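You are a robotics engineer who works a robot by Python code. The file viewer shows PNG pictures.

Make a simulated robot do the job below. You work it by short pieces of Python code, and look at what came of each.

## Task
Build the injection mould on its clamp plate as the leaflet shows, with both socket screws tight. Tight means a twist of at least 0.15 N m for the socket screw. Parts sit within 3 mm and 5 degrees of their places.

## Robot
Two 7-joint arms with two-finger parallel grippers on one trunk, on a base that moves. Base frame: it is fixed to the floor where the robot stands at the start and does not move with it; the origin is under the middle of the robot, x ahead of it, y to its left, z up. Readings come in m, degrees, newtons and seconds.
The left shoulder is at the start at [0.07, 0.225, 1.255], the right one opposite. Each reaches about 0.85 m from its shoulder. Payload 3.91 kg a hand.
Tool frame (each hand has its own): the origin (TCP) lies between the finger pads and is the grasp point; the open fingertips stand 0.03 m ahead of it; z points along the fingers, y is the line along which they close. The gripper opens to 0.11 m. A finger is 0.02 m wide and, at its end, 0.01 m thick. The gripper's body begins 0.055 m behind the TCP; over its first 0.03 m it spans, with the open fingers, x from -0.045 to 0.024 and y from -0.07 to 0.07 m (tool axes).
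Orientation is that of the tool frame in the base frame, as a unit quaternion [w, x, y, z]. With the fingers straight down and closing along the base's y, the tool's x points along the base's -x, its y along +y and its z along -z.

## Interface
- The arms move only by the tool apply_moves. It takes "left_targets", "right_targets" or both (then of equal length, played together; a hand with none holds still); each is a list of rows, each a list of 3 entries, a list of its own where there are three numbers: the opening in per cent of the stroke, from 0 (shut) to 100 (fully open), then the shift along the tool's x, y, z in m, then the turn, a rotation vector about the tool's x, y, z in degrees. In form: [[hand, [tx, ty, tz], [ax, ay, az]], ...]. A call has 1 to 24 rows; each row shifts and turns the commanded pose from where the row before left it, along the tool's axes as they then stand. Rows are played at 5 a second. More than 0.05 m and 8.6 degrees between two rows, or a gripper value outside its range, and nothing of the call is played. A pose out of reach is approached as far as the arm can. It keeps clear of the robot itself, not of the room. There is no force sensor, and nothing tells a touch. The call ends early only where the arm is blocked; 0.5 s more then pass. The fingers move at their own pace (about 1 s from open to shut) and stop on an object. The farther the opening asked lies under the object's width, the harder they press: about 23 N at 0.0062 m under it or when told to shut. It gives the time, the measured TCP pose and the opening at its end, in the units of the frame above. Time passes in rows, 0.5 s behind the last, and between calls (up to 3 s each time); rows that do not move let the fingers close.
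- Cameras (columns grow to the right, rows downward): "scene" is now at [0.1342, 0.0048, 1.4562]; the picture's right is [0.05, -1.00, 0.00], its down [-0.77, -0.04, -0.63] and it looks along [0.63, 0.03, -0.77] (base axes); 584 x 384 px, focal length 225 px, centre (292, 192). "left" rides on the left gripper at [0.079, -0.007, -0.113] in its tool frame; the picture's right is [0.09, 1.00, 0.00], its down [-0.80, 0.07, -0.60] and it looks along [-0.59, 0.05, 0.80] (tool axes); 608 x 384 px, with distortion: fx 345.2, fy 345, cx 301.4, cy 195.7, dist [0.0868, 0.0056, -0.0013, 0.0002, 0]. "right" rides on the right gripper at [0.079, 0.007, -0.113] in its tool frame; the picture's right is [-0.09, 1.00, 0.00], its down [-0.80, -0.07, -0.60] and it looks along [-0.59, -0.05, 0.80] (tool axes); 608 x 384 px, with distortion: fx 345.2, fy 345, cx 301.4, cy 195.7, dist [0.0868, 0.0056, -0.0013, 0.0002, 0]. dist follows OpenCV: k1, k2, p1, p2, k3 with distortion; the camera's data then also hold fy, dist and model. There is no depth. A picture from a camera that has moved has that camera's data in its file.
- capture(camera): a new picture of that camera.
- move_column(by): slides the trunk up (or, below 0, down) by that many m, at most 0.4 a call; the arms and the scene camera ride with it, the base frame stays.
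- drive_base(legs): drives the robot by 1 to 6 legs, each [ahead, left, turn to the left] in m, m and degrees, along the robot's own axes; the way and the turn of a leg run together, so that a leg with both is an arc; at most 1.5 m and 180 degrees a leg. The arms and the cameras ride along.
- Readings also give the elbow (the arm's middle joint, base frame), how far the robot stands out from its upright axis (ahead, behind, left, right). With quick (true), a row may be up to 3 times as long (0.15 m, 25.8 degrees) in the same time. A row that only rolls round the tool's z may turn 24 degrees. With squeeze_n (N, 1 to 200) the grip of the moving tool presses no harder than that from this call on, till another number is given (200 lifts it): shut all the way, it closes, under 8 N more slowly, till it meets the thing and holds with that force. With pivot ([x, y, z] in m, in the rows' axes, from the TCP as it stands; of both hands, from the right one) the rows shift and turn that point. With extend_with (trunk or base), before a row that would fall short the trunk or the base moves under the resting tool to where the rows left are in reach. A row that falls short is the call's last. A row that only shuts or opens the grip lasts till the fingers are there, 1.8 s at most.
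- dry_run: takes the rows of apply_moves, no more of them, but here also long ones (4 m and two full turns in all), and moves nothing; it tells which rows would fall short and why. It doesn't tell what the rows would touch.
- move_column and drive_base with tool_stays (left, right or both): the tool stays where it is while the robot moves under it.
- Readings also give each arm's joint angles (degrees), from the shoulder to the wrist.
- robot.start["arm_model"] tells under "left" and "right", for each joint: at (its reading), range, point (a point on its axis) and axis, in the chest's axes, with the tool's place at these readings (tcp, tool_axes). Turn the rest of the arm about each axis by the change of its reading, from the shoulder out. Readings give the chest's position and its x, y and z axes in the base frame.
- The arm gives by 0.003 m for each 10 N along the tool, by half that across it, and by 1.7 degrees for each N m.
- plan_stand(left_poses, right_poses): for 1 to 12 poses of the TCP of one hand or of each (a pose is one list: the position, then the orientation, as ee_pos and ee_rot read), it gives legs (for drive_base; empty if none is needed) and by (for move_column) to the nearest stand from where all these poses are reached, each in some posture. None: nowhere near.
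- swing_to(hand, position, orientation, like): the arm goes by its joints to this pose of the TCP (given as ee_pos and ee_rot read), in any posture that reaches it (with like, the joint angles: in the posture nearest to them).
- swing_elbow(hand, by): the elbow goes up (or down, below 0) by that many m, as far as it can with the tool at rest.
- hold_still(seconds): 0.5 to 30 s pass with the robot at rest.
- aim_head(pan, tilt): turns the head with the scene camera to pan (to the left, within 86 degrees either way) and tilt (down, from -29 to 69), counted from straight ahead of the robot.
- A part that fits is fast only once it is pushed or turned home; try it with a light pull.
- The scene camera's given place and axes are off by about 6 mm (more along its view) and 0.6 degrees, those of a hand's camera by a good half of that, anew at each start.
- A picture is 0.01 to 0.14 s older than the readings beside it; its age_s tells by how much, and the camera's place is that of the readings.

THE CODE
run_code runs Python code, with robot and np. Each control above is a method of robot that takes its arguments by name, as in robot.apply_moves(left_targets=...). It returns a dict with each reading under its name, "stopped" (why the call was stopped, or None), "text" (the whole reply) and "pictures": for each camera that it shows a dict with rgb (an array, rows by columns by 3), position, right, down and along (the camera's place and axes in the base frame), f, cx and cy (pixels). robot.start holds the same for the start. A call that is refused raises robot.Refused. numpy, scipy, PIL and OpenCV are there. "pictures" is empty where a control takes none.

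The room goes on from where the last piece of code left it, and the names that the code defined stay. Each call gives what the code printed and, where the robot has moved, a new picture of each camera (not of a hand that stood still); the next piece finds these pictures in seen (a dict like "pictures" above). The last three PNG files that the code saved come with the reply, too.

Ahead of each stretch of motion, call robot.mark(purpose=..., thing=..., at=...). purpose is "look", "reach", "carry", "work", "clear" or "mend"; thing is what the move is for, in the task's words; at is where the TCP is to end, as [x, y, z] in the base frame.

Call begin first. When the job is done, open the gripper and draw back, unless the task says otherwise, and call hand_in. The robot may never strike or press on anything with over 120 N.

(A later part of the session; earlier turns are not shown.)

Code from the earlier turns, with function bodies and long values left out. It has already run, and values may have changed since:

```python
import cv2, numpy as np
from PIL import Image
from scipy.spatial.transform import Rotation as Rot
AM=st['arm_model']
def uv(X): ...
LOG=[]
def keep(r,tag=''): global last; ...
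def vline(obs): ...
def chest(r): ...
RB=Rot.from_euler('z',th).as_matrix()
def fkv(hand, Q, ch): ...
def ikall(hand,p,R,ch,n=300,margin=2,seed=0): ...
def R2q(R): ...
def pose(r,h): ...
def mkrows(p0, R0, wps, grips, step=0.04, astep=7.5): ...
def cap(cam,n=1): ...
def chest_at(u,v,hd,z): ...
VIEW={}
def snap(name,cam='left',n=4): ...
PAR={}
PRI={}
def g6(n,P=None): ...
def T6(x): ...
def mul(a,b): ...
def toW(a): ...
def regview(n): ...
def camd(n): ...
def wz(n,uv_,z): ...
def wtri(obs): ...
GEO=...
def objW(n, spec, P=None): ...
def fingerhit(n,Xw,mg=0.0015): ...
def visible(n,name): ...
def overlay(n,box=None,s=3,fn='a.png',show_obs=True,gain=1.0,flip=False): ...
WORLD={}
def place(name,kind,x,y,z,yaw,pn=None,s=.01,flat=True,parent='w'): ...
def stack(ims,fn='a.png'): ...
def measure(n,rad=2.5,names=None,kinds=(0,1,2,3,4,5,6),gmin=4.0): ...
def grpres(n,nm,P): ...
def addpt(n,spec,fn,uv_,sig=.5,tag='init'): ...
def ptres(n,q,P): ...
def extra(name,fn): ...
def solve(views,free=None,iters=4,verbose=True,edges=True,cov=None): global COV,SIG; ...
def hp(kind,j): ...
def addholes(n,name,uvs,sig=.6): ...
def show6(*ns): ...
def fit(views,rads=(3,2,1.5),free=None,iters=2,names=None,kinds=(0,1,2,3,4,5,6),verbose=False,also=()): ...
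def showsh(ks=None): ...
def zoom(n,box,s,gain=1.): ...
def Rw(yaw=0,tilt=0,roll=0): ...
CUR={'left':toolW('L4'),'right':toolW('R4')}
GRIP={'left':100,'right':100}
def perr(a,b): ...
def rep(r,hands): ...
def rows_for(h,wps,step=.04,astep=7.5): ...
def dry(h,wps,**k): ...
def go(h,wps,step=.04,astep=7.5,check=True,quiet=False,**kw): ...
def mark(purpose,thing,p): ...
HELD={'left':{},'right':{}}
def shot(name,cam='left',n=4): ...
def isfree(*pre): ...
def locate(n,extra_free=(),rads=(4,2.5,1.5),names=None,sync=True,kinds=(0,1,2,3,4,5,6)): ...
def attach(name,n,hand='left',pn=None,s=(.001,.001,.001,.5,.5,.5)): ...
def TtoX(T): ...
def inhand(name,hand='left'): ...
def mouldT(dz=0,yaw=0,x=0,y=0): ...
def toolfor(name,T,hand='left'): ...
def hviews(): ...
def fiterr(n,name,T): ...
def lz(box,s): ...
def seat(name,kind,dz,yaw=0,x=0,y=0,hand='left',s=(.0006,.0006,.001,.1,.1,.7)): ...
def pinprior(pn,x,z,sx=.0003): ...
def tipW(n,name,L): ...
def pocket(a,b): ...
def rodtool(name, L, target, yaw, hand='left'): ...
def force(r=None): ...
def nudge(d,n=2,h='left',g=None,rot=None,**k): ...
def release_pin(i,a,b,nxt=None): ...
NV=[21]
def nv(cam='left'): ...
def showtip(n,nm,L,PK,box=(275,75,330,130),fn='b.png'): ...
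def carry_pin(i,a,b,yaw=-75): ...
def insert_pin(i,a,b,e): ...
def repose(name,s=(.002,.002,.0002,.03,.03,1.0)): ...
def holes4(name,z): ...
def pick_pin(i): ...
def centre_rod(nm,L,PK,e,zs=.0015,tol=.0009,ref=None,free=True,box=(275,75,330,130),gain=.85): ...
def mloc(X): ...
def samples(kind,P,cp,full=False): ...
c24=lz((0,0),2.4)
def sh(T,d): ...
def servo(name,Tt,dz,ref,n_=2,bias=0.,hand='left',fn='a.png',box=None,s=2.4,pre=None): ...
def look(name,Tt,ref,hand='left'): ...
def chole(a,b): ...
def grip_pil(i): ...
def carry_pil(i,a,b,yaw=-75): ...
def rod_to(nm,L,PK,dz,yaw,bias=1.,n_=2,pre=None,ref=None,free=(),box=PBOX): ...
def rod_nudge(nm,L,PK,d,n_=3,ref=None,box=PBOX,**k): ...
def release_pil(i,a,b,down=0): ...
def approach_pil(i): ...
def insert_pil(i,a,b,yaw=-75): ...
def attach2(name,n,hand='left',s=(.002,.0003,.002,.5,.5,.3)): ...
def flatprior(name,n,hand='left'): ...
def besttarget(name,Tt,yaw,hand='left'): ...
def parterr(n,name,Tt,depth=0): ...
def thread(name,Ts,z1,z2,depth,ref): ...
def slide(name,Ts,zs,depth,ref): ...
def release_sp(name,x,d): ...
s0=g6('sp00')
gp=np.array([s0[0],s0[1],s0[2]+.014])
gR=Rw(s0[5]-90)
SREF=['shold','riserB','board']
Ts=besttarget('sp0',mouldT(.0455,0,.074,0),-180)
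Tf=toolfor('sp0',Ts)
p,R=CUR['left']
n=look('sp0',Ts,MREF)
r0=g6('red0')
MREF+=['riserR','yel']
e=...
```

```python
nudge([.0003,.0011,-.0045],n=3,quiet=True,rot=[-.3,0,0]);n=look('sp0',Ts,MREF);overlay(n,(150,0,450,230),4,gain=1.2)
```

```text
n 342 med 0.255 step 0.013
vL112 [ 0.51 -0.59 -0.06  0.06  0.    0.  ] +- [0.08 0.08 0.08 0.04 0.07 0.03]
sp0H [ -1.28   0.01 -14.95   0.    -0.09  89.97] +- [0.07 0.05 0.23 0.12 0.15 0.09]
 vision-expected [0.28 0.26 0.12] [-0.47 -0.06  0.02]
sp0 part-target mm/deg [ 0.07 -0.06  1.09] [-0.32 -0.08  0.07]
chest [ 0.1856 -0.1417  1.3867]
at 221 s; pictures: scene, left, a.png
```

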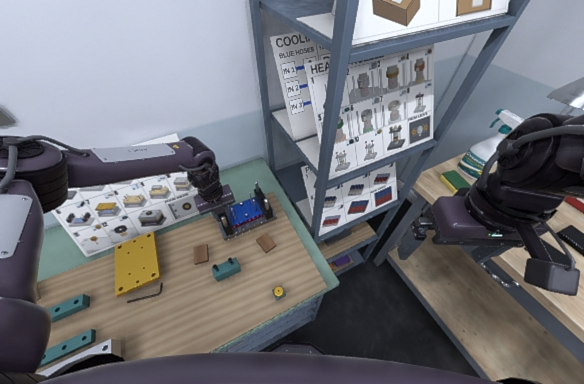

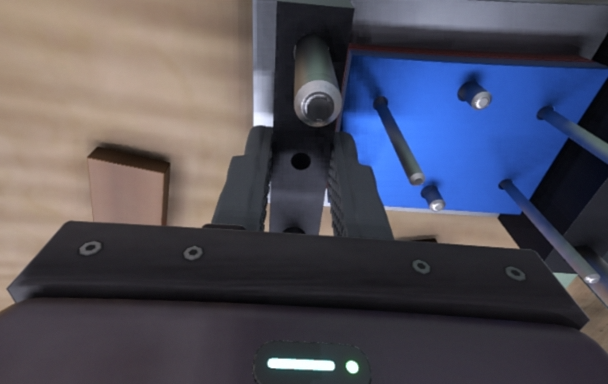

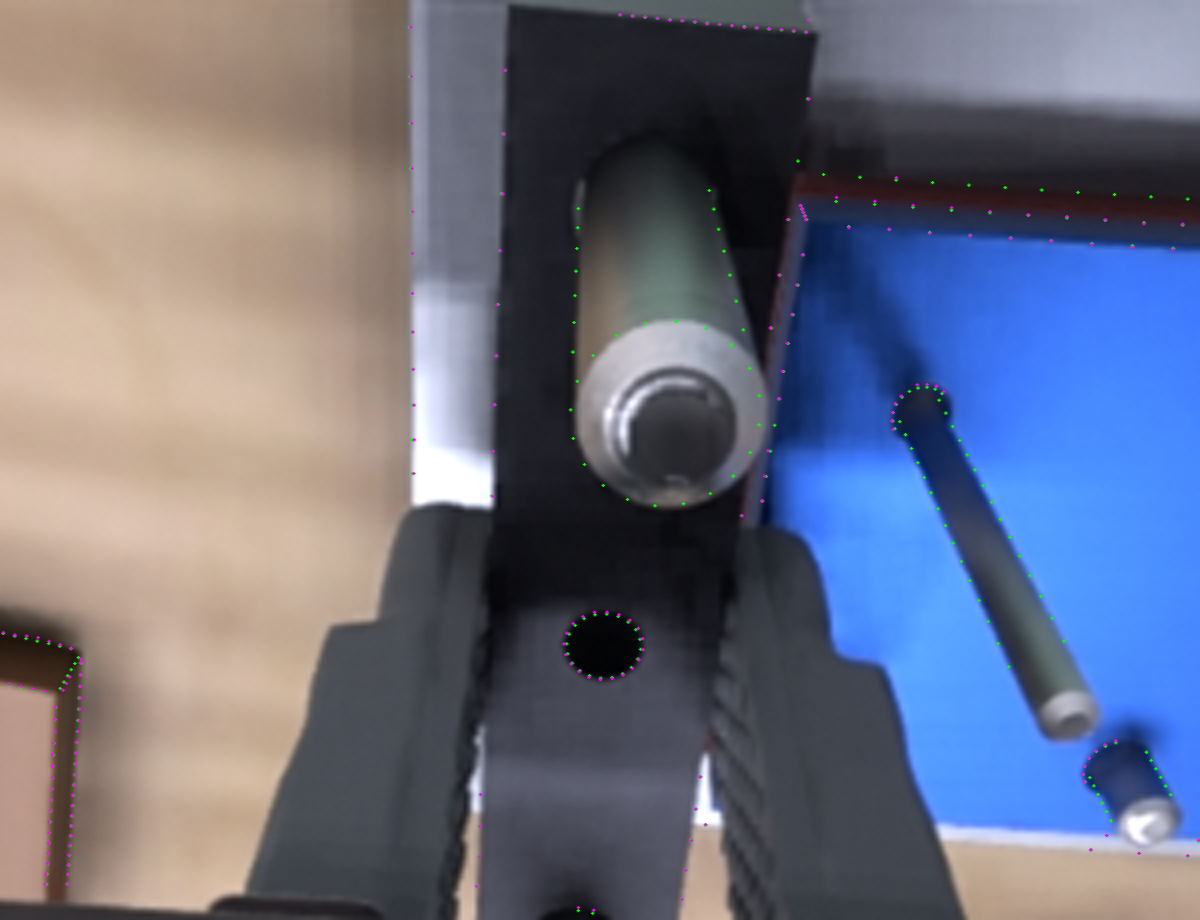

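```python
n=release_sp('sp0',.074,[0,0,-.001]);print(n)
c=cap('scene',4);Image.fromarray(cv2.resize(c['rgb'][190:330,90:300],None,fx=6,fy=6,interpolation=cv2.INTER_CUBIC)).save('a.png')
```

```text
n 630 med 0.212 step 0.01
vL113 [ 1.23 -0.72  1.79 -0.11 -0.03  0.  ] +- [0.16 0.12 0.1  0.04 0.07 0.02]
sp0M [74.15  0.32 45.9   0.    0.    0.01] +- [0.08 0.24 0.53 0.1  0.1  0.13]
 vision-expected [-2.26 -0.9   1.09] [ 0.33 -0.39  0.07]
L113
at 223 s; pictures: scene, left, b.png, a.png
```

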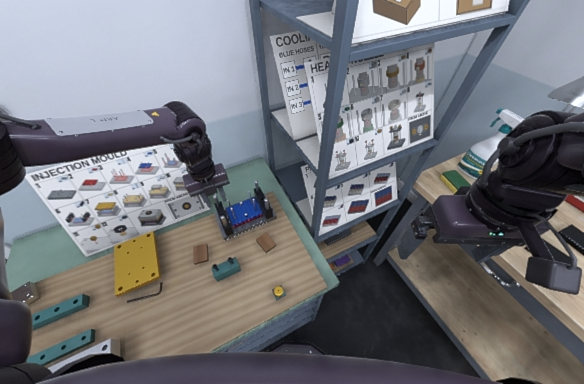

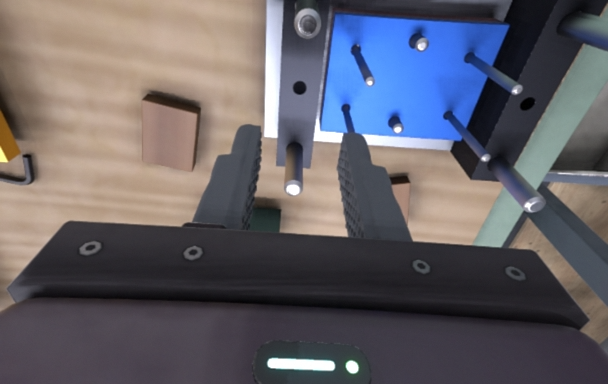

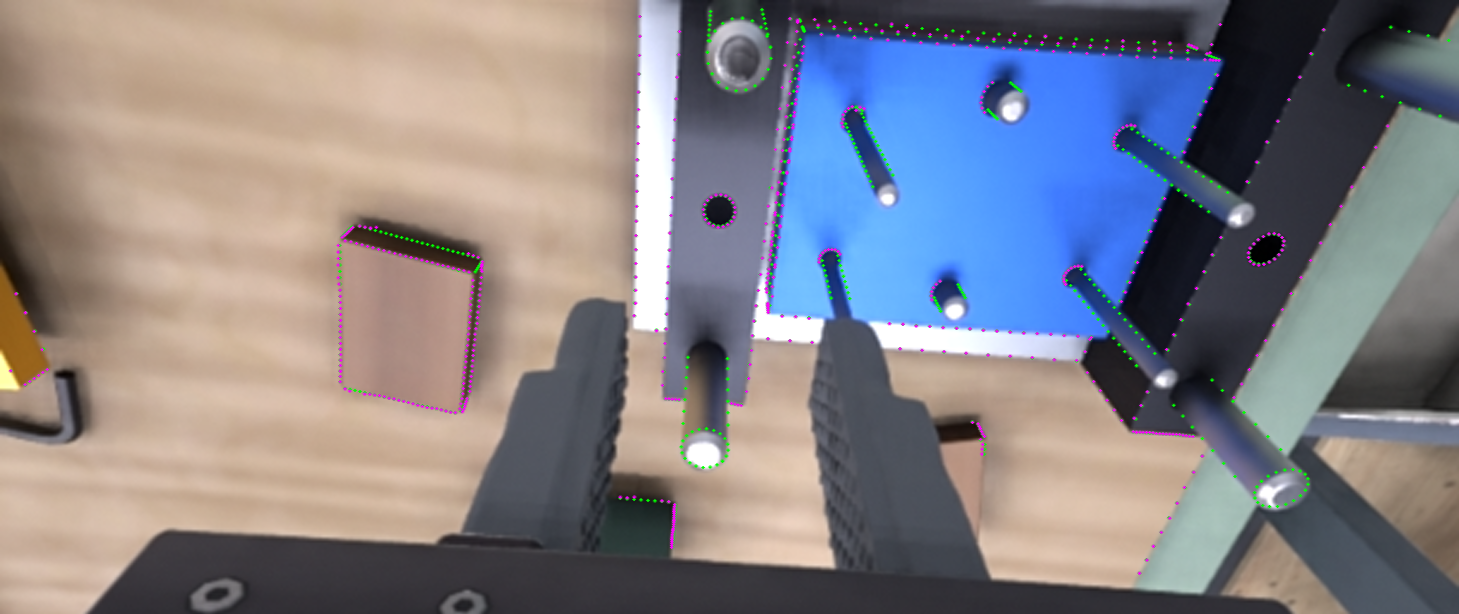

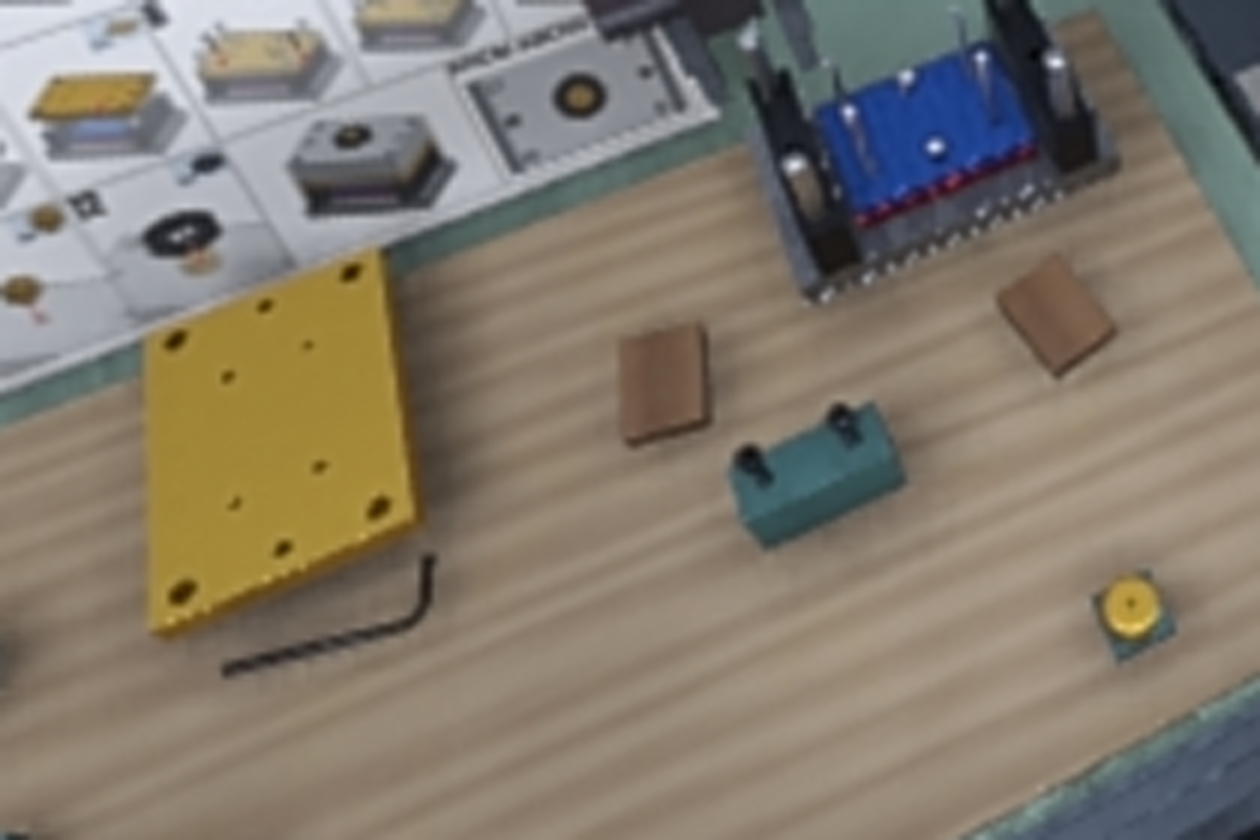

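```python
for n_ in('L8','L9','L14','L45','L50','L57','L94','L95','L102','L106','L107','L113'):
    t=VIEW[n_]['tcp'][0];r_=[r for _,r in LOG if np.allclose(r['left_ee_pos'],t)][0];print(n_,uv(t)[0].round(3),uv(np.array(r_['chest position']))[0].round(4),np.round(TtoX((np.zeros(3),RB.T@chest(r_)[1]))[3:5],3))
snap('S114','scene');regview('S114');snap('R114','right');regview('R114')
stack([zoom('S114',(240,0,460,280),3),zoom('R114',(200,0,608,250),2.5)],'a.png')
stack([zoom('S3',(360,0,584,330),3),zoom('R3',(200,0,400,256),3)],'b.png')
```

```text
L8 [ 0.779 -0.191  0.985] [ 0.1852 -0.1422  1.3859] [0.123 0.203]
L9 [ 0.789 -0.251  0.961] [ 0.1852 -0.1426  1.3859] [0.134 0.204]
L14 [ 0.788 -0.204  0.997] [ 0.1851 -0.1441  1.3868] [0.158 0.195]
L45 [ 0.768 -0.204  1.041] [ 0.1847 -0.1423  1.3852] [0.115 0.173]
L50 [ 0.786 -0.251  1.017] [ 0.1854 -0.1433  1.3887] [0.13  0.192]
L57 [ 0.785 -0.209  1.032] [ 0.1855 -0.1436  1.3869] [0.148 0.188]
L94 [ 0.784 -0.323  1.064] [ 0.1854 -0.1427  1.3819] [0.164 0.201]
L95 [ 0.786 -0.324  1.054] [ 0.1852 -0.1425  1.3819] [0.158 0.195]
L102 [ 0.785 -0.321  1.042] [ 0.1855 -0.1429  1.3865] [0.144 0.165]
L106 [ 0.789 -0.177  1.066] [ 0.1855 -0.1419  1.3867] [0.112 0.196]
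L107 [ 0.785 -0.176  1.051] [ 0.1857 -0.1419  1.3867] [0.111 0.207]
L113 [ 0.783 -0.177  1.043] [ 0.1841 -0.1419  1.3851] [0.113 0.19 ]
at 223 s; pictures: a.png, b.png
```

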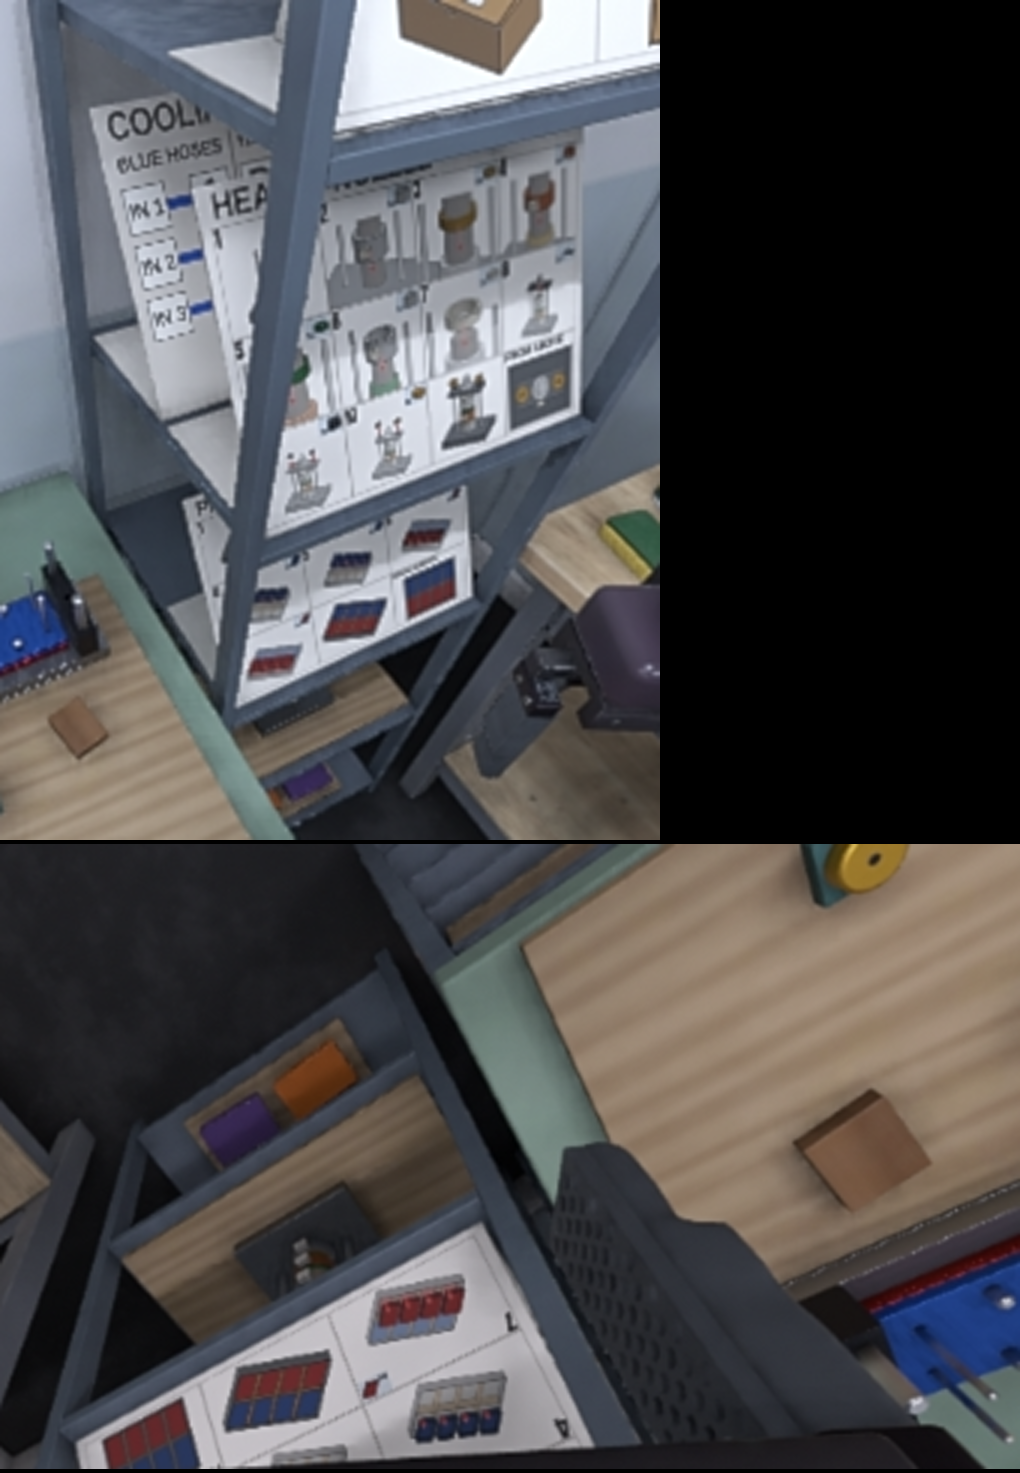

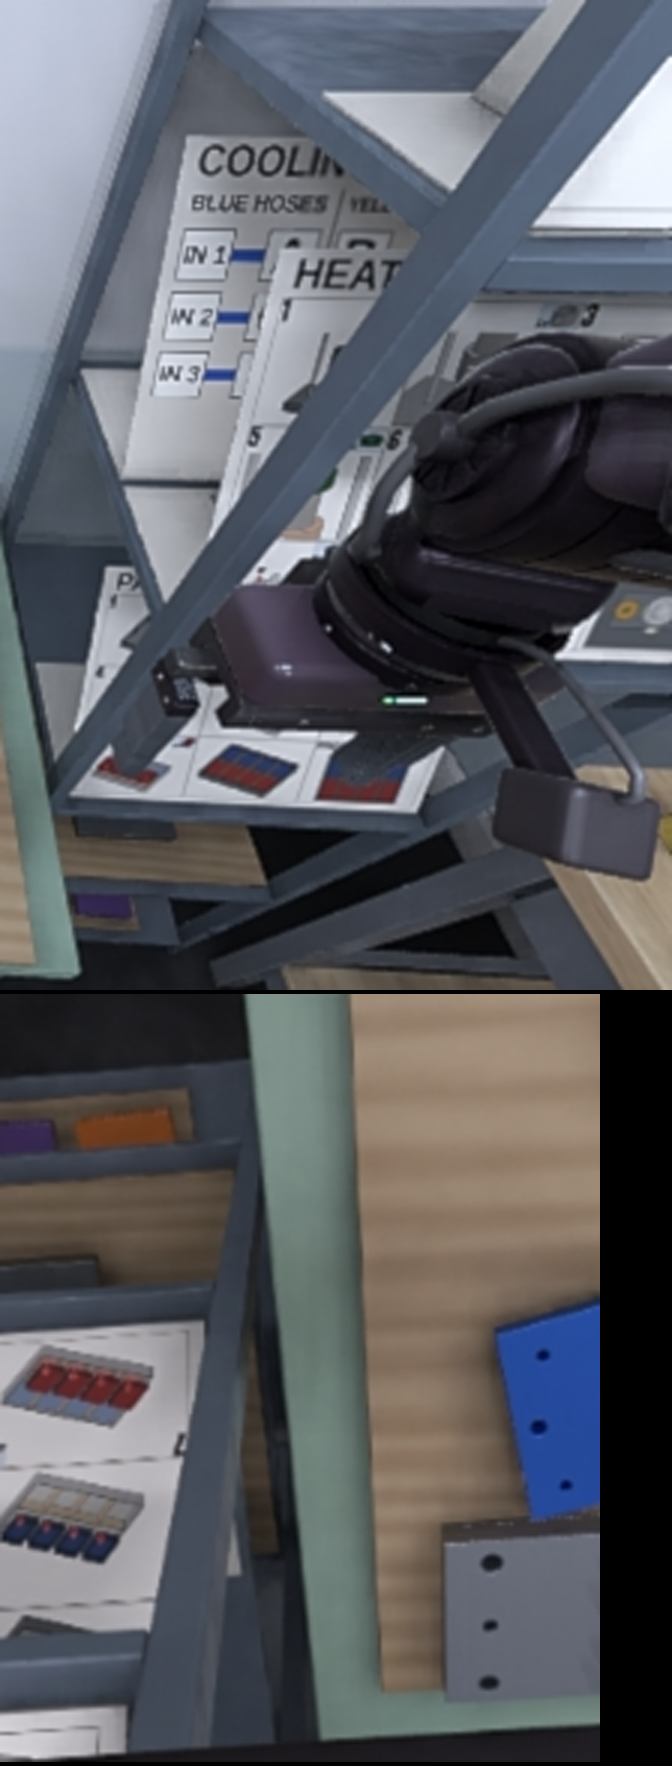

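```python
def vl(obs): return vline([(camd(n),u) for n,u in obs])
print(vl([('S3',(360+415/3,300/3)),('R3',(200+185/3,(1700-994)/3)),('S114',(240+297/3,200/3))]))
print('left edge',vl([('S3',(360+380/3,300/3)),('R3',(200+212/3,(1700-994)/3)),('S114',(240+272/3,200/3))]))
print('shelf',wtri([('S114',(240+232/3,520/3)),('S3',(360+160/3,615/3))]),wtri([('S114',(240+272/3,135/3)),('S3',(360+440/3,225/3))]))
POSTBOX=np.array([[.595,.635],[-.485,-.44]])
def rackdist(P_):
    # distance of points (n,3, bench frame) to the rack seen from above (u>0.595, v<-0.44)
    du=np.maximum(.595-P_[...,0],0);dv=np.maximum(P_[...,1]+.44,0);return np.hypot(du,dv)
def armclear(pts):
    q=pts@RB;t=np.linspace(0,1,12)[None,:,None];d=[]
    for a,b in((1,3),(3,4),(4,5)): d.append(rackdist(q[:,a][:,None]*(1-t)+q[:,b][:,None]*t).min(1))
    return np.min(d,0)
def evalpose(hand,p,R,ch,n=60,fam='out'):
    Q,pts=ikall(hand,RB@p,RB@R,ch,n=n,margin=1);rg=np.array(AM[hand]['range'],float)
    if len(Q)==0: return None
    m=np.minimum(Q-rg[:,0],rg[:,1]-Q).min(1);sel=(Q[:,0]>0)&(Q[:,2]<-60) if fam=='out' else (Q[:,1]<90)&(np.abs(Q[:,2])<=60)
    if not sel.any(): return None
    i=np.argmax(np.where(sel,m,-1));return m[i],Q[i],armclear(pts[i:i+1])[0],(pts[i,3]@RB)
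def fmt(b): return '   none   ' if b is None else 'm%2d c%.2f '%(b[0],b[2])
for hd in(0,-10,-20):
  for v in(-.05,-.13,-.2):
    for z in(1.30,1.385):
        c2=chest_at(.188,v,hd,z);o=[]
        for zz_ in(.96,1.03):
            o.append(fmt(evalpose('left',np.array([.858,-.25,zz_]),Rw(-180,0),c2,30)))
        for t in(10,25):
          for zz_ in(.96,1.03):
            o.append(fmt(evalpose('right',np.array([.718,-.25,zz_]),Rw(0,t),c2,30)))
        print(hd,v,z,'| L',*o[:2],'| R10',*o[2:4],'| R25',*o[4:])
```

```text
[ 0.6286 -0.458 ]
left edge [ 0.6422 -0.4518]
shelf (array([ 0.6381, -0.4478,  1.145 ]), [array([-0.1,  0.5]), array([ 0.3, -0.5])]) (array([ 0.6042, -0.4213,  1.4603]), [array([-0.2,  1.1]), array([ 1. , -1.3])])
0 -0.05 1.3 | L    none       none    | R10 m 6 c0.06  m 6 c0.10  | R25 m19 c0.07  m 8 c0.07 
0 -0.05 1.385 | L    none       none    | R10 m18 c0.07  m 8 c0.06  | R25 m35 c0.08  m22 c0.07 
0 -0.13 1.3 | L    none       none    | R10 m 6 c0.06  m 4 c0.07  | R25 m14 c0.04  m 4 c0.04 
0 -0.13 1.385 | L    none       none    | R10 m16 c0.04  m 7 c0.03  | R25 m29 c0.05  m17 c0.04 
0 -0.2 1.3 | L    none       none    | R10 m 4 c0.01  m 1 c0.05  | R25 m 9 c0.02  m 3 c0.10 
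0 -0.2 1.385 | L    none       none    | R10 m15 c0.02  m 6 c0.01  | R25 m23 c0.03  m11 c0.03 
-10 -0.05 1.3 | L    none       none    | R10 m 7 c0.08  m 8 c0.12  | R25 m20 c0.09  m10 c0.09 
-10 -0.05 1.385 | L    none       none    | R10 m18 c0.09  m 9 c0.08  | R25 m34 c0.09  m22 c0.09 
-10 -0.13 1.3 | L    none       none    | R10 m 8 c0.09  m 6 c0.10  | R25 m16 c0.06  m 7 c0.06 
-10 -0.13 1.385 | L    none       none    | R10 m16 c0.06  m 9 c0.09  | R25 m30 c0.07  m18 c0.06 
-10 -0.2 1.3 | L    none       none    | R10 m17 c0.05  m14 c0.06  | R25 m12 c0.05  m 5 c0.05 
-10 -0.2 1.385 | L    none       none    | R10 m15 c0.05  m18 c0.05  | R25 m27 c0.07  m14 c0.05 
-20 -0.05 1.3 | L    none       none    | R10 m11 c0.14  m11 c0.15  | R25 m22 c0.10  m13 c0.11 
-20 -0.05 1.385 | L    none       none    | R10 m19 c0.11  m11 c0.11  | R25 m34 c0.11  m24 c0.10 
-20 -0.13 1.3 | L    none       none    | R10 m15 c0.10  m18 c0.11  | R25 m18 c0.08  m10 c0.08 
-20 -0.13 1.385 | L    none       none    | R10 m17 c0.09  m10 c0.09  | R25 m29 c0.09  m20 c0.08 
-20 -0.2 1.3 | L m15 c0.17  m 5 c0.17  | R10 m 8 c0.08  m 5 c0.11  | R25 m15 c0.07  m 8 c0.07 
-20 -0.2 1.385 | L m 7 c0.16  m16 c0.17  | R10 m 8 c0.08  m 9 c0.08  | R25 m18 c0.08  m17 c0.07
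at 223 s; pictures: none, as the robot has not moved
```

```python
def handpose(Tp,side,tilt,zc,gap=0.,half=.06):
    # Tp: plate pose with its y axis pointing to the LEFT hand; contact at depth zc below the top; finger side face on the plate's long side
    s=1 if side=='left' else -1
    R=Rw(-90*s,tilt);ct=np.array([0,s*(half+gap),-zc[0]])      # contact point in the plate frame
    p=ct-R@np.array([-.0095,0,zc[1]])
    return mul(Tp,(p,R))
TL,TR=4,14
def PT(u,v,z,yaw): return T6([u,v,z,0,0,yaw])
def chk(tag,Tp,st_,zc=(.016,.021)):
    c2=chest_at(*st_);o=[]
    for h,t in(('left',TL),('right',TR)):
        b=evalpose(h,*handpose(Tp,h,t,zc),c2,50);o.append('none' if b is None else 'm%d c%.2f q%s'%(b[0],b[2],np.round(b[1]).astype(int).tolist()))
    print(tag,st_,*o)
for st_ in[(.186,-.15,-28,1.385),(.186,-.17,-25,1.385),(.186,-.14,-30,1.385),(.186,-.17,-25,1.35)]:
    chk('seat',PT(.7877,-.2503,.954,-90),st_);chk('high',PT(.7877,-.2503,1.02,-90),st_)
for st_ in[(.182,0,0,1.385),(.182,.04,0,1.385),(.182,.04,-5,1.385)]:
    chk('pick',PT(.777,.117,.9006,0),st_);chk('lift',PT(.777,.117,1.02,0),st_)
chk('mid',PT(.765,.19,1.02,-32),(.182,.04,0,1.385))
```

```text
seat (0.186, -0.15, -28, 1.385) none m7 c0.10 q[57, -15, -70, 41, -63, -44, 97]
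high (0.186, -0.15, -28, 1.385) m14 c0.16 q[87, 6, -133, 25, -68, 40, -35] m8 c0.10 q[72, -14, -84, 49, -73, -27, 118]
seat (0.186, -0.17, -25, 1.385) none m9 c0.09 q[56, -14, -69, 44, -64, -47, 100]
high (0.186, -0.17, -25, 1.385) m11 c0.16 q[85, 2, -135, 20, -69, 43, -38] m9 c0.09 q[78, -13, -95, 53, -71, -17, 129]
seat (0.186, -0.14, -30, 1.385) m2 c0.16 q[77, 2, -144, 15, -56, 49, -27] m5 c0.11 q[58, -17, -71, 39, -62, -42, 95]
high (0.186, -0.14, -30, 1.385) m13 c0.16 q[87, 8, -129, 26, -70, 36, -36] m7 c0.10 q[67, -16, -74, 46, -74, -36, 110]
seat (0.186, -0.17, -25, 1.35) m4 c0.16 q[81, 0, -142, 17, -62, 48, -33] m9 c0.09 q[60, -13, -69, 47, -71, -45, 108]
high (0.186, -0.17, -25, 1.35) m11 c0.16 q[93, 6, -136, 32, -68, 43, -33] m10 c0.09 q[82, -12, -94, 56, -74, -15, 132]
pick (0.182, 0, 0, 1.385) m26 c0.63 q[77, 14, -121, 42, -55, 18, 37] m2 c0.34 q[68, -20, -144, 11, -38, 44, 64]
lift (0.182, 0, 0, 1.385) m19 c0.63 q[92, 23, -117, 61, -65, 17, 41] m17 c0.26 q[87, -5, -115, 42, -59, 25, 54]
pick (0.182, 0.04, 0, 1.385) m27 c0.63 q[76, 9, -119, 39, -56, 17, 39] m12 c0.33 q[72, -11, -126, 22, -48, 31, 49]
lift (0.182, 0.04, 0, 1.385) m22 c0.63 q[94, 17, -122, 61, -61, 20, 48] m24 c0.26 q[88, 3, -113, 49, -59, 22, 53]
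pick (0.182, 0.04, -5, 1.385) m28 c0.63 q[78, 20, -119, 50, -54, 14, 43] none
lift (0.182, 0.04, -5, 1.385) m22 c0.63 q[95, 27, -122, 68, -61, 17, 50] m14 c0.29 q[87, -9, -117, 38, -59, 28, 50]
mid (0.182, 0.04, 0, 1.385) m19 c0.68 q[92, 16, -125, 47, -64, 29, 4] m21 c0.28 q[86, -1, -107, 62, -59, 3, 97]
at 223 s; pictures: none, as the robot has not moved
```

```python
print('foot',wtri([('S0',(223,286)),('L0',(304,24))]),wz('L0',(304,24),0),wz('S0',[(223,286),(379,312)],0),wz('R114',(200+385/2.5,(950-844)/2.5),0))
for z in(.2,.3): print(z,np.linalg.norm(wz('L103',[c24(358,228),c24(500,232),c24(220,152),c24(105,25)],z)[:,:2]-[.183,-.143],axis=1))
res=[]
for hd in(-22,-26,-30):
  for v in(-.14,-.17,-.2):
    for z in(1.30,1.34):
        c2=chest_at(.19,v,hd,z);ms=[]
        for h,t in(('left',2),('right',20)):
            for zz_ in(.954,1.02,1.04):
                b=evalpose(h,*handpose(PT(.7877,-.2503,zz_,-90),h,t,(.016,.021)),c2,30);ms.append(-1 if b is None else int(b[0]))
        print(hd,v,z,ms,'' if b is None else round(b[2],2))
```

```text
foot (array([0.4802, 0.5187, 0.0078]), [array([ 0.1, -0.2]), array([ 0.2, -0.5])]) [0.4829 0.5188 0.    ] [[ 0.4807  0.5216  0.    ]
 [ 0.4742 -0.4227  0.    ]] [ 0.6268 -0.4561  0.    ]
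0.2 [0.2837 0.2706 0.2878 0.2852]
0.3 [0.2346 0.241  0.2265 0.2197]
-22 -0.14 1.3 [-1, 2, 1, 15, 8, 8] 0.13
-22 -0.14 1.34 [-1, 1, 1, 19, 12, 10] 0.08
-22 -0.17 1.3 [10, 2, 1, 14, 7, 6] 0.12
-22 -0.17 1.34 [6, 5, 3, 18, 11, 9] 0.08
-22 -0.2 1.3 [10, 1, 1, 13, 8, 7] 0.11
-22 -0.2 1.34 [9, 7, 1, 14, 10, 8] 0.07
-26 -0.14 1.3 [8, 1, 1, 15, 9, 10] 0.13
-26 -0.14 1.34 [9, 3, 2, 18, 13, 11] 0.09
-26 -0.17 1.3 [5, 7, 6, 14, 9, 7] 0.09
-26 -0.17 1.34 [8, 14, 10, 13, 12, 10] 0.09
-26 -0.2 1.3 [4, 14, 1, 9, 8, 7] 0.09
-26 -0.2 1.34 [9, 1, 1, 8, 9, 9] 0.08
-30 -0.14 1.3 [13, 11, 4, 13, 10, 9] 0.11
-30 -0.14 1.34 [13, 9, 7, 12, 13, 12] 0.1
-30 -0.17 1.3 [4, 1, 1, 8, 8, 8] 0.1
-30 -0.17 1.34 [10, 1, 5, 7, 8, 8] 0.1
-30 -0.2 1.3 [6, 1, 1, 3, 3, 3] 0.1
-30 -0.2 1.34 [11, 2, 1, 2, 3, 3] 0.1
at 223 s; pictures: none, as the robot has not moved
```

```python
def basepose(r=None):
    r=r or last;x,y,h=r['robot x, y, heading'];q=uv(np.array([x,y,0]))[0];return np.array([q[0],q[1],h+5.9])
print(basepose(),force())
def legs_to(wps):
    cur=basepose();out=[]
    for w in wps:
        w=np.array(w,float);t=np.radians(w[2]-cur[2]);a=np.radians(cur[2])+t/2;d=w[:2]-cur[:2]
        c=np.array([[np.cos(a),np.sin(a)],[-np.sin(a),np.cos(a)]])@d/np.sinc(t/2/np.pi)
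        out.append([float(c[0]),float(c[1]),float(np.degrees(t))]);cur=w
    return out
def resync(r):
    for h in('left','right'): CUR[h]=toW(pose(r,h))
def drive(wps,**k):
    r=keep(robot.drive_base(legs=legs_to(wps),**k));resync(r);rep(r,('left','right'));print('base',basepose());return r
PLACE_STAND=basepose()
TL,TR=3,16
ZC={'left':(.016,.022),'right':(.016,.025)}
Ty=PT(*g6('yel0')[:3],PAR['yel0.5']);print(g6('yel0'))
def hp2(Tp,gap=0.,dz=0.): return {h:sh(handpose(Tp,h,t,ZC[h],gap),[0,0,dz]) for h,t in(('left',TL),('right',TR))}
H=hp2(Ty,.008,.05)
mark('reach','yellow support plate',hp2(Ty)['left'][0])
drive([(.168,-.04,-14),(.172,.07,2)])
r=keep(robot.move_column(by=-.04));resync(r);rep(r,('left','right'))
ch=chest(last);pr=(np.array([.66,-.03,1.08]),Rw(70,16))
b=evalpose('right',*pr,ch,100);print(b)
```

```text
[  0.1806  -0.1395 -29.9   ] [ 0.1841 -0.1419  1.3851]
[ 0.7772  0.1174  0.9007 -0.0149  0.0038 -0.2703]
t 226.1 stopped None
 left [0.6991 0.3636 1.0435] grip 0.0365 q [99, 41, -120, 83, -67, 9, -18] elb [0.46 0.49 1.42] read-exp [0. 0. 0.] [0. 0. 0.]
 right [ 0.4777 -0.1401  1.2585] grip 0.1103 q [-26, 118, 59, 145, -84, 38, 167] elb [ 0.34 -0.41  1.52] read-exp [0. 0. 0.] [0. 0. 0.] chest [0.175 0.07  1.384]
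base [0.1735 0.0713 2.7   ]
t 227.2 stopped None
 left [0.6996 0.3615 1.005 ] grip 0.0365 q [100, 41, -120, 83, -67, 9, -18] elb [0.46 0.49 1.37] read-exp [0. 0. 0.] [0. 0. 0.]
 right [ 0.4768 -0.1423  1.2184] grip 0.1103 q [-26, 118, 59, 145, -84, 38, 167] elb [ 0.34 -0.4   1.48] read-exp [0. 0. 0.] [0. 0. 0.] chest [0.176 0.069 1.344]
(np.float64(25.12513402127577), array([ 106.9527,   42.9149, -113.5389,  107.9626,  -58.8749,    8.8337,   88.5502]), np.float64(0.1526030893903275), array([ 0.4854, -0.3338,  1.4041]))
at 227 s; pictures: scene, right, left
```

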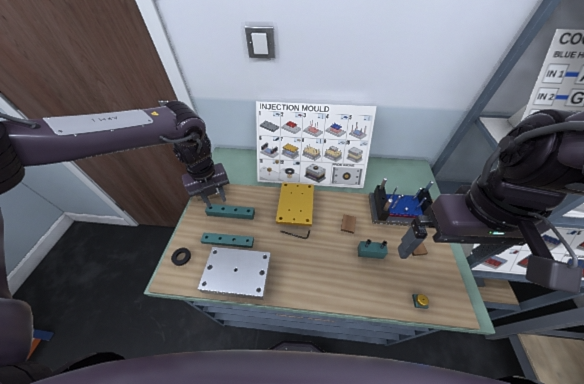

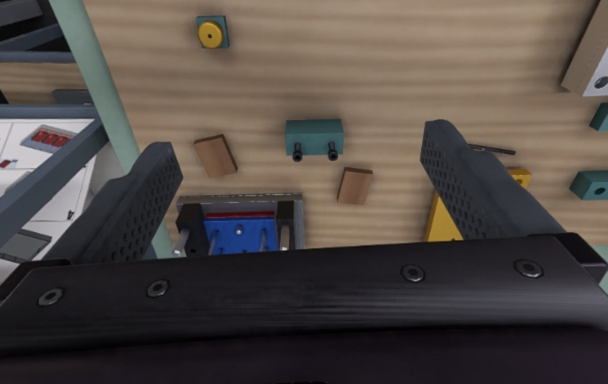

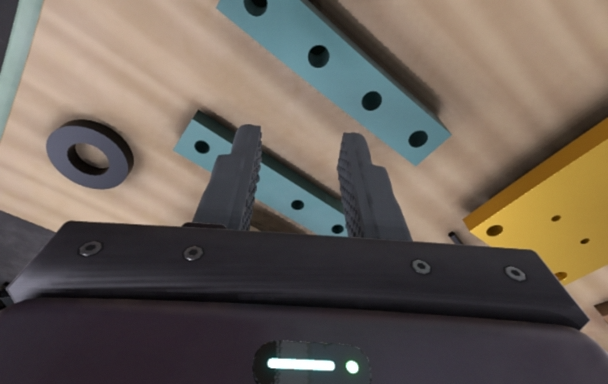

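```python
import inspect
NV[0]=114
n=nv('scene')
Image.fromarray(zoom(n,(0,0,584,384),2,1.0)).save('a.png')
print(n)
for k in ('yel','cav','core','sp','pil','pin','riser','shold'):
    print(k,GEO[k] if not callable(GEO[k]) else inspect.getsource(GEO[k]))
```

```text
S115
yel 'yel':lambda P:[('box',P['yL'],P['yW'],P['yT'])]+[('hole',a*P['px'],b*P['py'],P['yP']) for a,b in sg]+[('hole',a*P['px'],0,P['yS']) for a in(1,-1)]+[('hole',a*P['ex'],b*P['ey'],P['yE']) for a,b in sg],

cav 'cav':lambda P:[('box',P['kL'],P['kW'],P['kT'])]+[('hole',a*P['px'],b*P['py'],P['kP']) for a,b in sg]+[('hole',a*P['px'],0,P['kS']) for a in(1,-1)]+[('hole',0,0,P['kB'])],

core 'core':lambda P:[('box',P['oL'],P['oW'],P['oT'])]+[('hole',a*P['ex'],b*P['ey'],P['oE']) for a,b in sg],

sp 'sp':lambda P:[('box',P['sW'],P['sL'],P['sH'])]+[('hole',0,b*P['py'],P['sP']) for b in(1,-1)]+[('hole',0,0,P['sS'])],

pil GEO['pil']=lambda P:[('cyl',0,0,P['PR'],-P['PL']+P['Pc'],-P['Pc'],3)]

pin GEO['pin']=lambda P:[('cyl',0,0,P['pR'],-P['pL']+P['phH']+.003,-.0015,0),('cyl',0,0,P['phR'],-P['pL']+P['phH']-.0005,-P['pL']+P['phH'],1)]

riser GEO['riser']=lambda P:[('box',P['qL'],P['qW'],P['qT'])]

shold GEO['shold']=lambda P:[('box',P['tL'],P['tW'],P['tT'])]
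at 227 s; pictures: a.png
```

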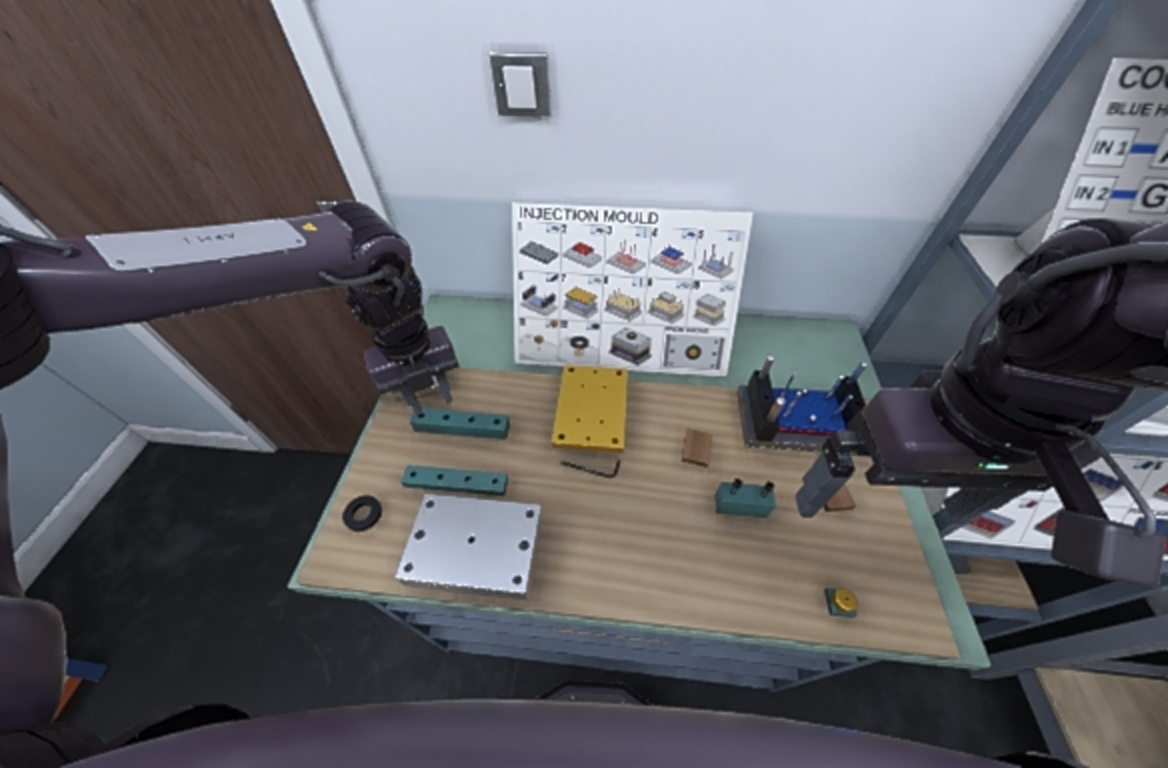

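```python
q0=np.array(last['right_joint angles']);q1=np.array([107,43,-114,108,-59,9,88.])
Q=q0+(q1-q0)*np.linspace(0,1,11)[:,None]
T,A,pts,ax=fkv('right',Q,chest(last))
for i in range(11): print((T[i]@RB).round(3),'z-axis',(RB.T@A[i][:,2]).round(2),'elb',(pts[i,3]@RB).round(2),'wr',(pts[i,5]@RB).round(2),armclear(pts[i:i+1]).round(2))
print(Ty,TL,TR,ZC)
for g in(0,.007):
    H=hp2(Ty,g)
    for h in H: print(h,H[h][0].round(4),evalpose(h,*H[h],chest(last)))
```

```text
[ 0.474 -0.143  1.219] z-axis [ 0. -0. -1.] elb [ 0.34 -0.41  1.48] wr [ 0.47 -0.14  1.41] [0.25]
[ 0.498 -0.163  1.22 ] z-axis [ 0.04  0.13 -0.99] elb [ 0.31 -0.43  1.46] wr [ 0.49 -0.19  1.41] [0.26]
[ 0.519 -0.175  1.215] z-axis [ 0.09  0.27 -0.96] elb [ 0.28 -0.44  1.42] wr [ 0.5  -0.23  1.4 ] [0.23]
[ 0.54  -0.173  1.204] z-axis [ 0.12  0.41 -0.9 ] elb [ 0.28 -0.45  1.38] wr [ 0.52 -0.25  1.38] [0.2]
[ 0.56  -0.155  1.19 ] z-axis [ 0.13  0.53 -0.84] elb [ 0.29 -0.45  1.34] wr [ 0.54 -0.26  1.35] [0.19]
[ 0.579 -0.122  1.174] z-axis [ 0.11  0.62 -0.78] elb [ 0.32 -0.45  1.31] wr [ 0.56 -0.24  1.32] [0.18]
[ 0.594 -0.081  1.159] z-axis [ 0.06  0.66 -0.75] elb [ 0.35 -0.43  1.3 ] wr [ 0.58 -0.21  1.3 ] [0.17]
[ 0.604 -0.04   1.141] z-axis [ 0.01  0.65 -0.76] elb [ 0.4  -0.41  1.3 ] wr [ 0.6  -0.16  1.29] [0.17]
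[ 0.612 -0.011  1.119] z-axis [-0.02  0.58 -0.82] elb [ 0.44 -0.39  1.32] wr [ 0.62 -0.12  1.27] [0.16]
[ 0.628 -0.006  1.094] z-axis [ 0.    0.44 -0.9 ] elb [ 0.47 -0.36  1.35] wr [ 0.63 -0.09  1.26] [0.15]
[ 0.658 -0.033  1.077] z-axis [ 0.09  0.25 -0.96] elb [ 0.49 -0.33  1.4 ] wr [ 0.64 -0.08  1.26] [0.15]
(array([0.7772, 0.1174, 0.9007]), array([[ 1.    ,  0.0047,  0.    ],
       [-0.0047,  1.    ,  0.    ],
       [ 0.    ,  0.    ,  1.    ]])) 3 16 {'left': (0.016, 0.022), 'right': (0.016, 0.025)}
left [0.7775 0.188  0.9062] (np.float64(23.587704802657335), array([  80.6111,    0.7347, -121.5842,   36.0268,  -60.4123,   21.181 ,   40.4668]), np.float64(0.6210433876279614), array([0.5268, 0.2965, 1.285 ]))
right [0.7768 0.0414 0.9061] (np.float64(30.982997997476645), array([  80.13  ,    8.0928, -116.017 ,   46.4502,  -50.6584,   21.6642,   49.6058]), np.float64(0.27985242153433), array([ 0.5469, -0.1643,  1.284 ]))
left [0.7776 0.195  0.9062] (np.float64(23.63371847113472), array([  80.7557,    1.8457, -121.3175,   36.8459,  -60.3663,   20.8575,   40.0183]), np.float64(0.6282146095507112), array([0.5269, 0.3022, 1.2858]))
right [0.7768 0.0344 0.9061] (np.float64(31.022263712478036), array([  80.2799,    9.2255, -115.9777,   47.3718,  -50.5821,   21.5291,   49.2616]), np.float64(0.27403798245791966), array([ 0.5468, -0.1702,  1.2849]))
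at 227 s; pictures: none, as the robot has not moved
```

```python
H=hp2(Ty,0.007)
mark('reach','support plate',H['right'][0])
r=keep(robot.swing_to(hand='right',position=[float(x) for x in RB@np.array([0.68,-0.02,1.07])],orientation=R2q(RB@Rw(78,16)),like=[107,43,-114,108,-59,9,88]))
CUR['right']=(np.array([0.68,-0.02,1.07]),Rw(78,16))
rep(r,('left','right'));print(basepose())
```

```text
t 233.2 stopped None
 left [0.6996 0.3622 1.0042] grip 0.0365 q [100, 41, -120, 84, -67, 9, -18] elb [0.46 0.49 1.37] read-exp [-0.07  0.7  -0.8 ] [-0.11 -0.04 -0.  ]
 right [ 0.6791 -0.0191  1.0695] grip 0.1103 q [108, 38, -117, 102, -55, 14, 80] elb [ 0.5  -0.31  1.41] read-exp [-0.94  0.9  -0.5 ] [-0.02  0.22 -0.07] chest [0.178 0.07  1.343]
[0.1735 0.0711 2.7   ]
at 233 s; pictures: scene, right
```

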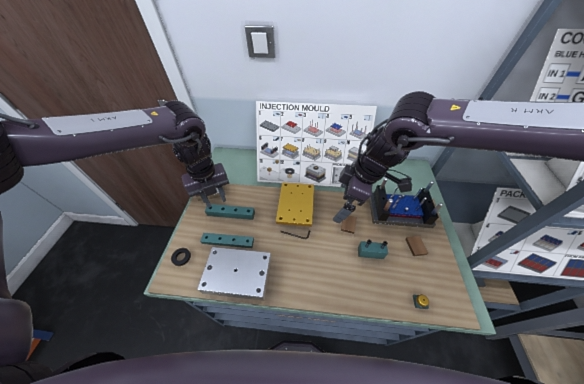

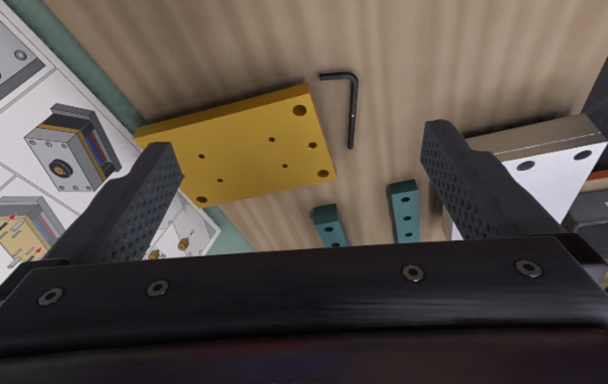

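```python
show6('mleft','mright');print([PRI['mright.%d'%i] for i in range(6)]);print([PRI['mleft.%d'%i] for i in range(6)])
print({k:round(PAR[k],5) for k in('fw','fz','fo','zt')})
n=nv('right');nR0=n
overlay(n,(0,0,608,260),2,gain=1.3);print(n,[k for k in VIEW if k[0]=='R'])
```

```text
mleft [ 0.85  1.9  -3.39 -0.01 -0.17  0.14] +- [0. 0. 0. 0. 0. 0.]
mright [ 1.53 -0.6   4.42  0.25  0.17 -0.02] +- [0. 0. 0. 0. 0. 0.]
[(0.0, 0.003), (0.0, 0.003), (0.0, 0.003), (0.0, 0.4), (0.0, 0.4), (0.0, 0.4)]
[(0.0, 0.003), (0.0, 0.003), (0.0, 0.003), (0.0, 0.4), (0.0, 0.4), (0.0, 0.4)]
{'fw': np.float64(0.00956), 'fz': np.float64(0.02997), 'fo': np.float64(0.05557), 'zt': np.float64(0.87131)}
R116 ['R0', 'R1', 'R3', 'R4', 'R114', 'R116']
at 233 s; pictures: a.png
```

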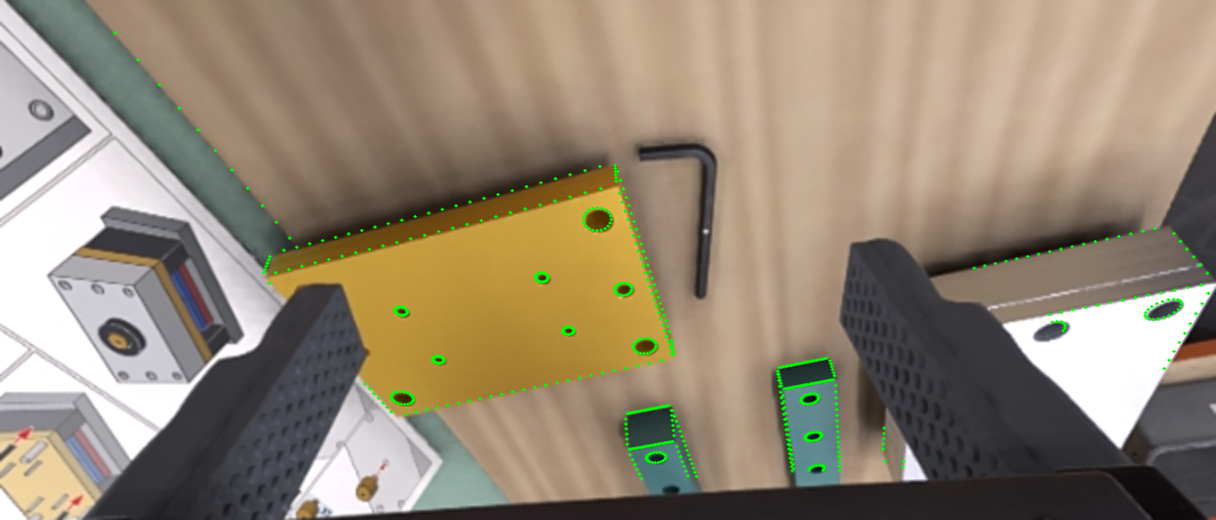

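```python
def lerpT(a,b,t): return a[0]+(b[0]-a[0])*t, a[1]@Rot.from_rotvec(Rot.from_matrix(a[1].T@b[1]).as_rotvec()*t).as_matrix()
def rows2(wps,step=.04,astep=7.5):
    # wps: list of dicts left/right -> (p,R), optional g (number or dict), n
    cur={h:CUR[h] for h in('left','right')};g=dict(GRIP);out={'left':[],'right':[]}
    for w in wps:
        if 'g' in w: g=dict(w['g']) if isinstance(w['g'],dict) else {h:w['g'] for h in g}
        n=w.get('n',1)
        for h in out:
            T=w.get(h,cur[h]);a=np.degrees(np.linalg.norm(Rot.from_matrix(cur[h][1].T@T[1]).as_rotvec()))
            n=int(max(n,np.ceil(np.linalg.norm(T[0]-cur[h][0])/step-1e-9),np.ceil(a/astep-1e-9)))
        for h in out:
            T=w.get(h,cur[h]);out[h]+=mkrows(cur[h][0],cur[h][1],[(np.array(T[0]),T[1],n)],[g[h]],1,1000);cur[h]=T
    return out,cur,g
def go2(wps,step=.04,astep=7.5,dryonly=False,**kw):
    rows,cur,g=rows2(wps,step,astep);assert len(rows['left'])==len(rows['right'])<=24,len(rows['left'])
    t=robot.dry_run(left_targets=rows['left'],right_targets=rows['right'])['text']
    if dryonly: print(len(rows['left']),t);return
    if 'short' in t or not 'every row' in t: raise RuntimeError(t)
    r=keep(robot.apply_moves(left_targets=rows['left'],right_targets=rows['right'],**kw))
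    for h in cur: CUR[h]=cur[h];GRIP[h]=g[h]
    rep(r,('left','right'))
    if r['stopped'] or 'short by' in r['text']: resync(r);raise RuntimeError('move ended early')
    return r
locate(nR0,names=['yel','cav','hold','Hold','board'],rads=(3,2,1.5))
H=hp2(Ty,0.008,0.04)
go2([dict(H,g=45)],step=.03,dryonly=True)
```

```text
n 657 med 0.205 step 0.005
vR116 [ 0.7  -0.91 -0.77  0.09  0.06 -0.04] +- [0.19 0.13 0.18 0.04 0.03 0.03]
 vision-expected [-0.11 -0.52 -0.86] [ 0.07  0.28 -0.08]
8 every row is in reach
at 233 s; pictures: scene
```

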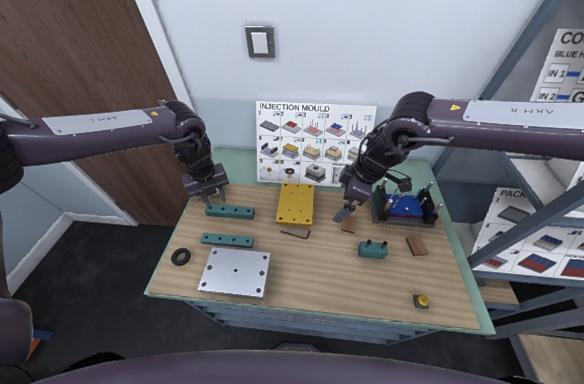

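```python
print(objW('S115',WORLD['Hold'])[0])
r=go2([dict(H,g=45)],step=.03)
nl=nv('left');nr=nv('right')
for n in(nl,nr): locate(n,names=['yel','cav','hold','Hold','board','riserR','shold'],rads=(5,3,2,1.5))
Image.fromarray(np.vstack([overlay(n,(0,0,608,260),2,fn=None,gain=1.3) for n in(nl,nr)])).save('a.png')
for h in H: print(h,perr(CUR[h],H[h]))
```

```text
[0.7246 0.3444 0.9005]
t 236.0 stopped None
 left [0.7794 0.1988 0.9465] grip 0.0496 q [83, 8, -108, 45, -69, 11, 36] elb [0.52 0.33 1.3 ] read-exp [1.84 2.75 0.33] [0.08 0.   0.01]
 right [0.7776 0.0344 0.9464] grip 0.0493 q [91, 12, -125, 60, -44, 25, 61] elb [ 0.55 -0.19  1.33] read-exp [0.79 1.06 0.29] [ 0.06 -0.37  0.06] chest [0.178 0.069 1.343]
n 88 med 0.221 step 0.0
vL117 [ 0.83 -0.15 -0.48  0.03 -0.04 -0.01] +- [0.16 0.14 0.15 0.09 0.08 0.07]
 vision-expected [2.02 2.45 0.38] [ 0.08  0.04 -0.06]
n 145 med 0.208 step 0.003
vR118 [ 1.17 -1.33 -0.26  0.04 -0.02 -0.08] +- [0.15 0.12 0.11 0.07 0.07 0.07]
 vision-expected [1.27 0.07 0.71] [ 0.01 -0.33 -0.02]
left (array([2.02, 2.45, 0.38]), array([ 0.08,  0.04, -0.06]))
right (array([1.27, 0.07, 0.71]), array([ 0.01, -0.33, -0.02]))
at 236 s; pictures: scene, right, left, a.png
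```

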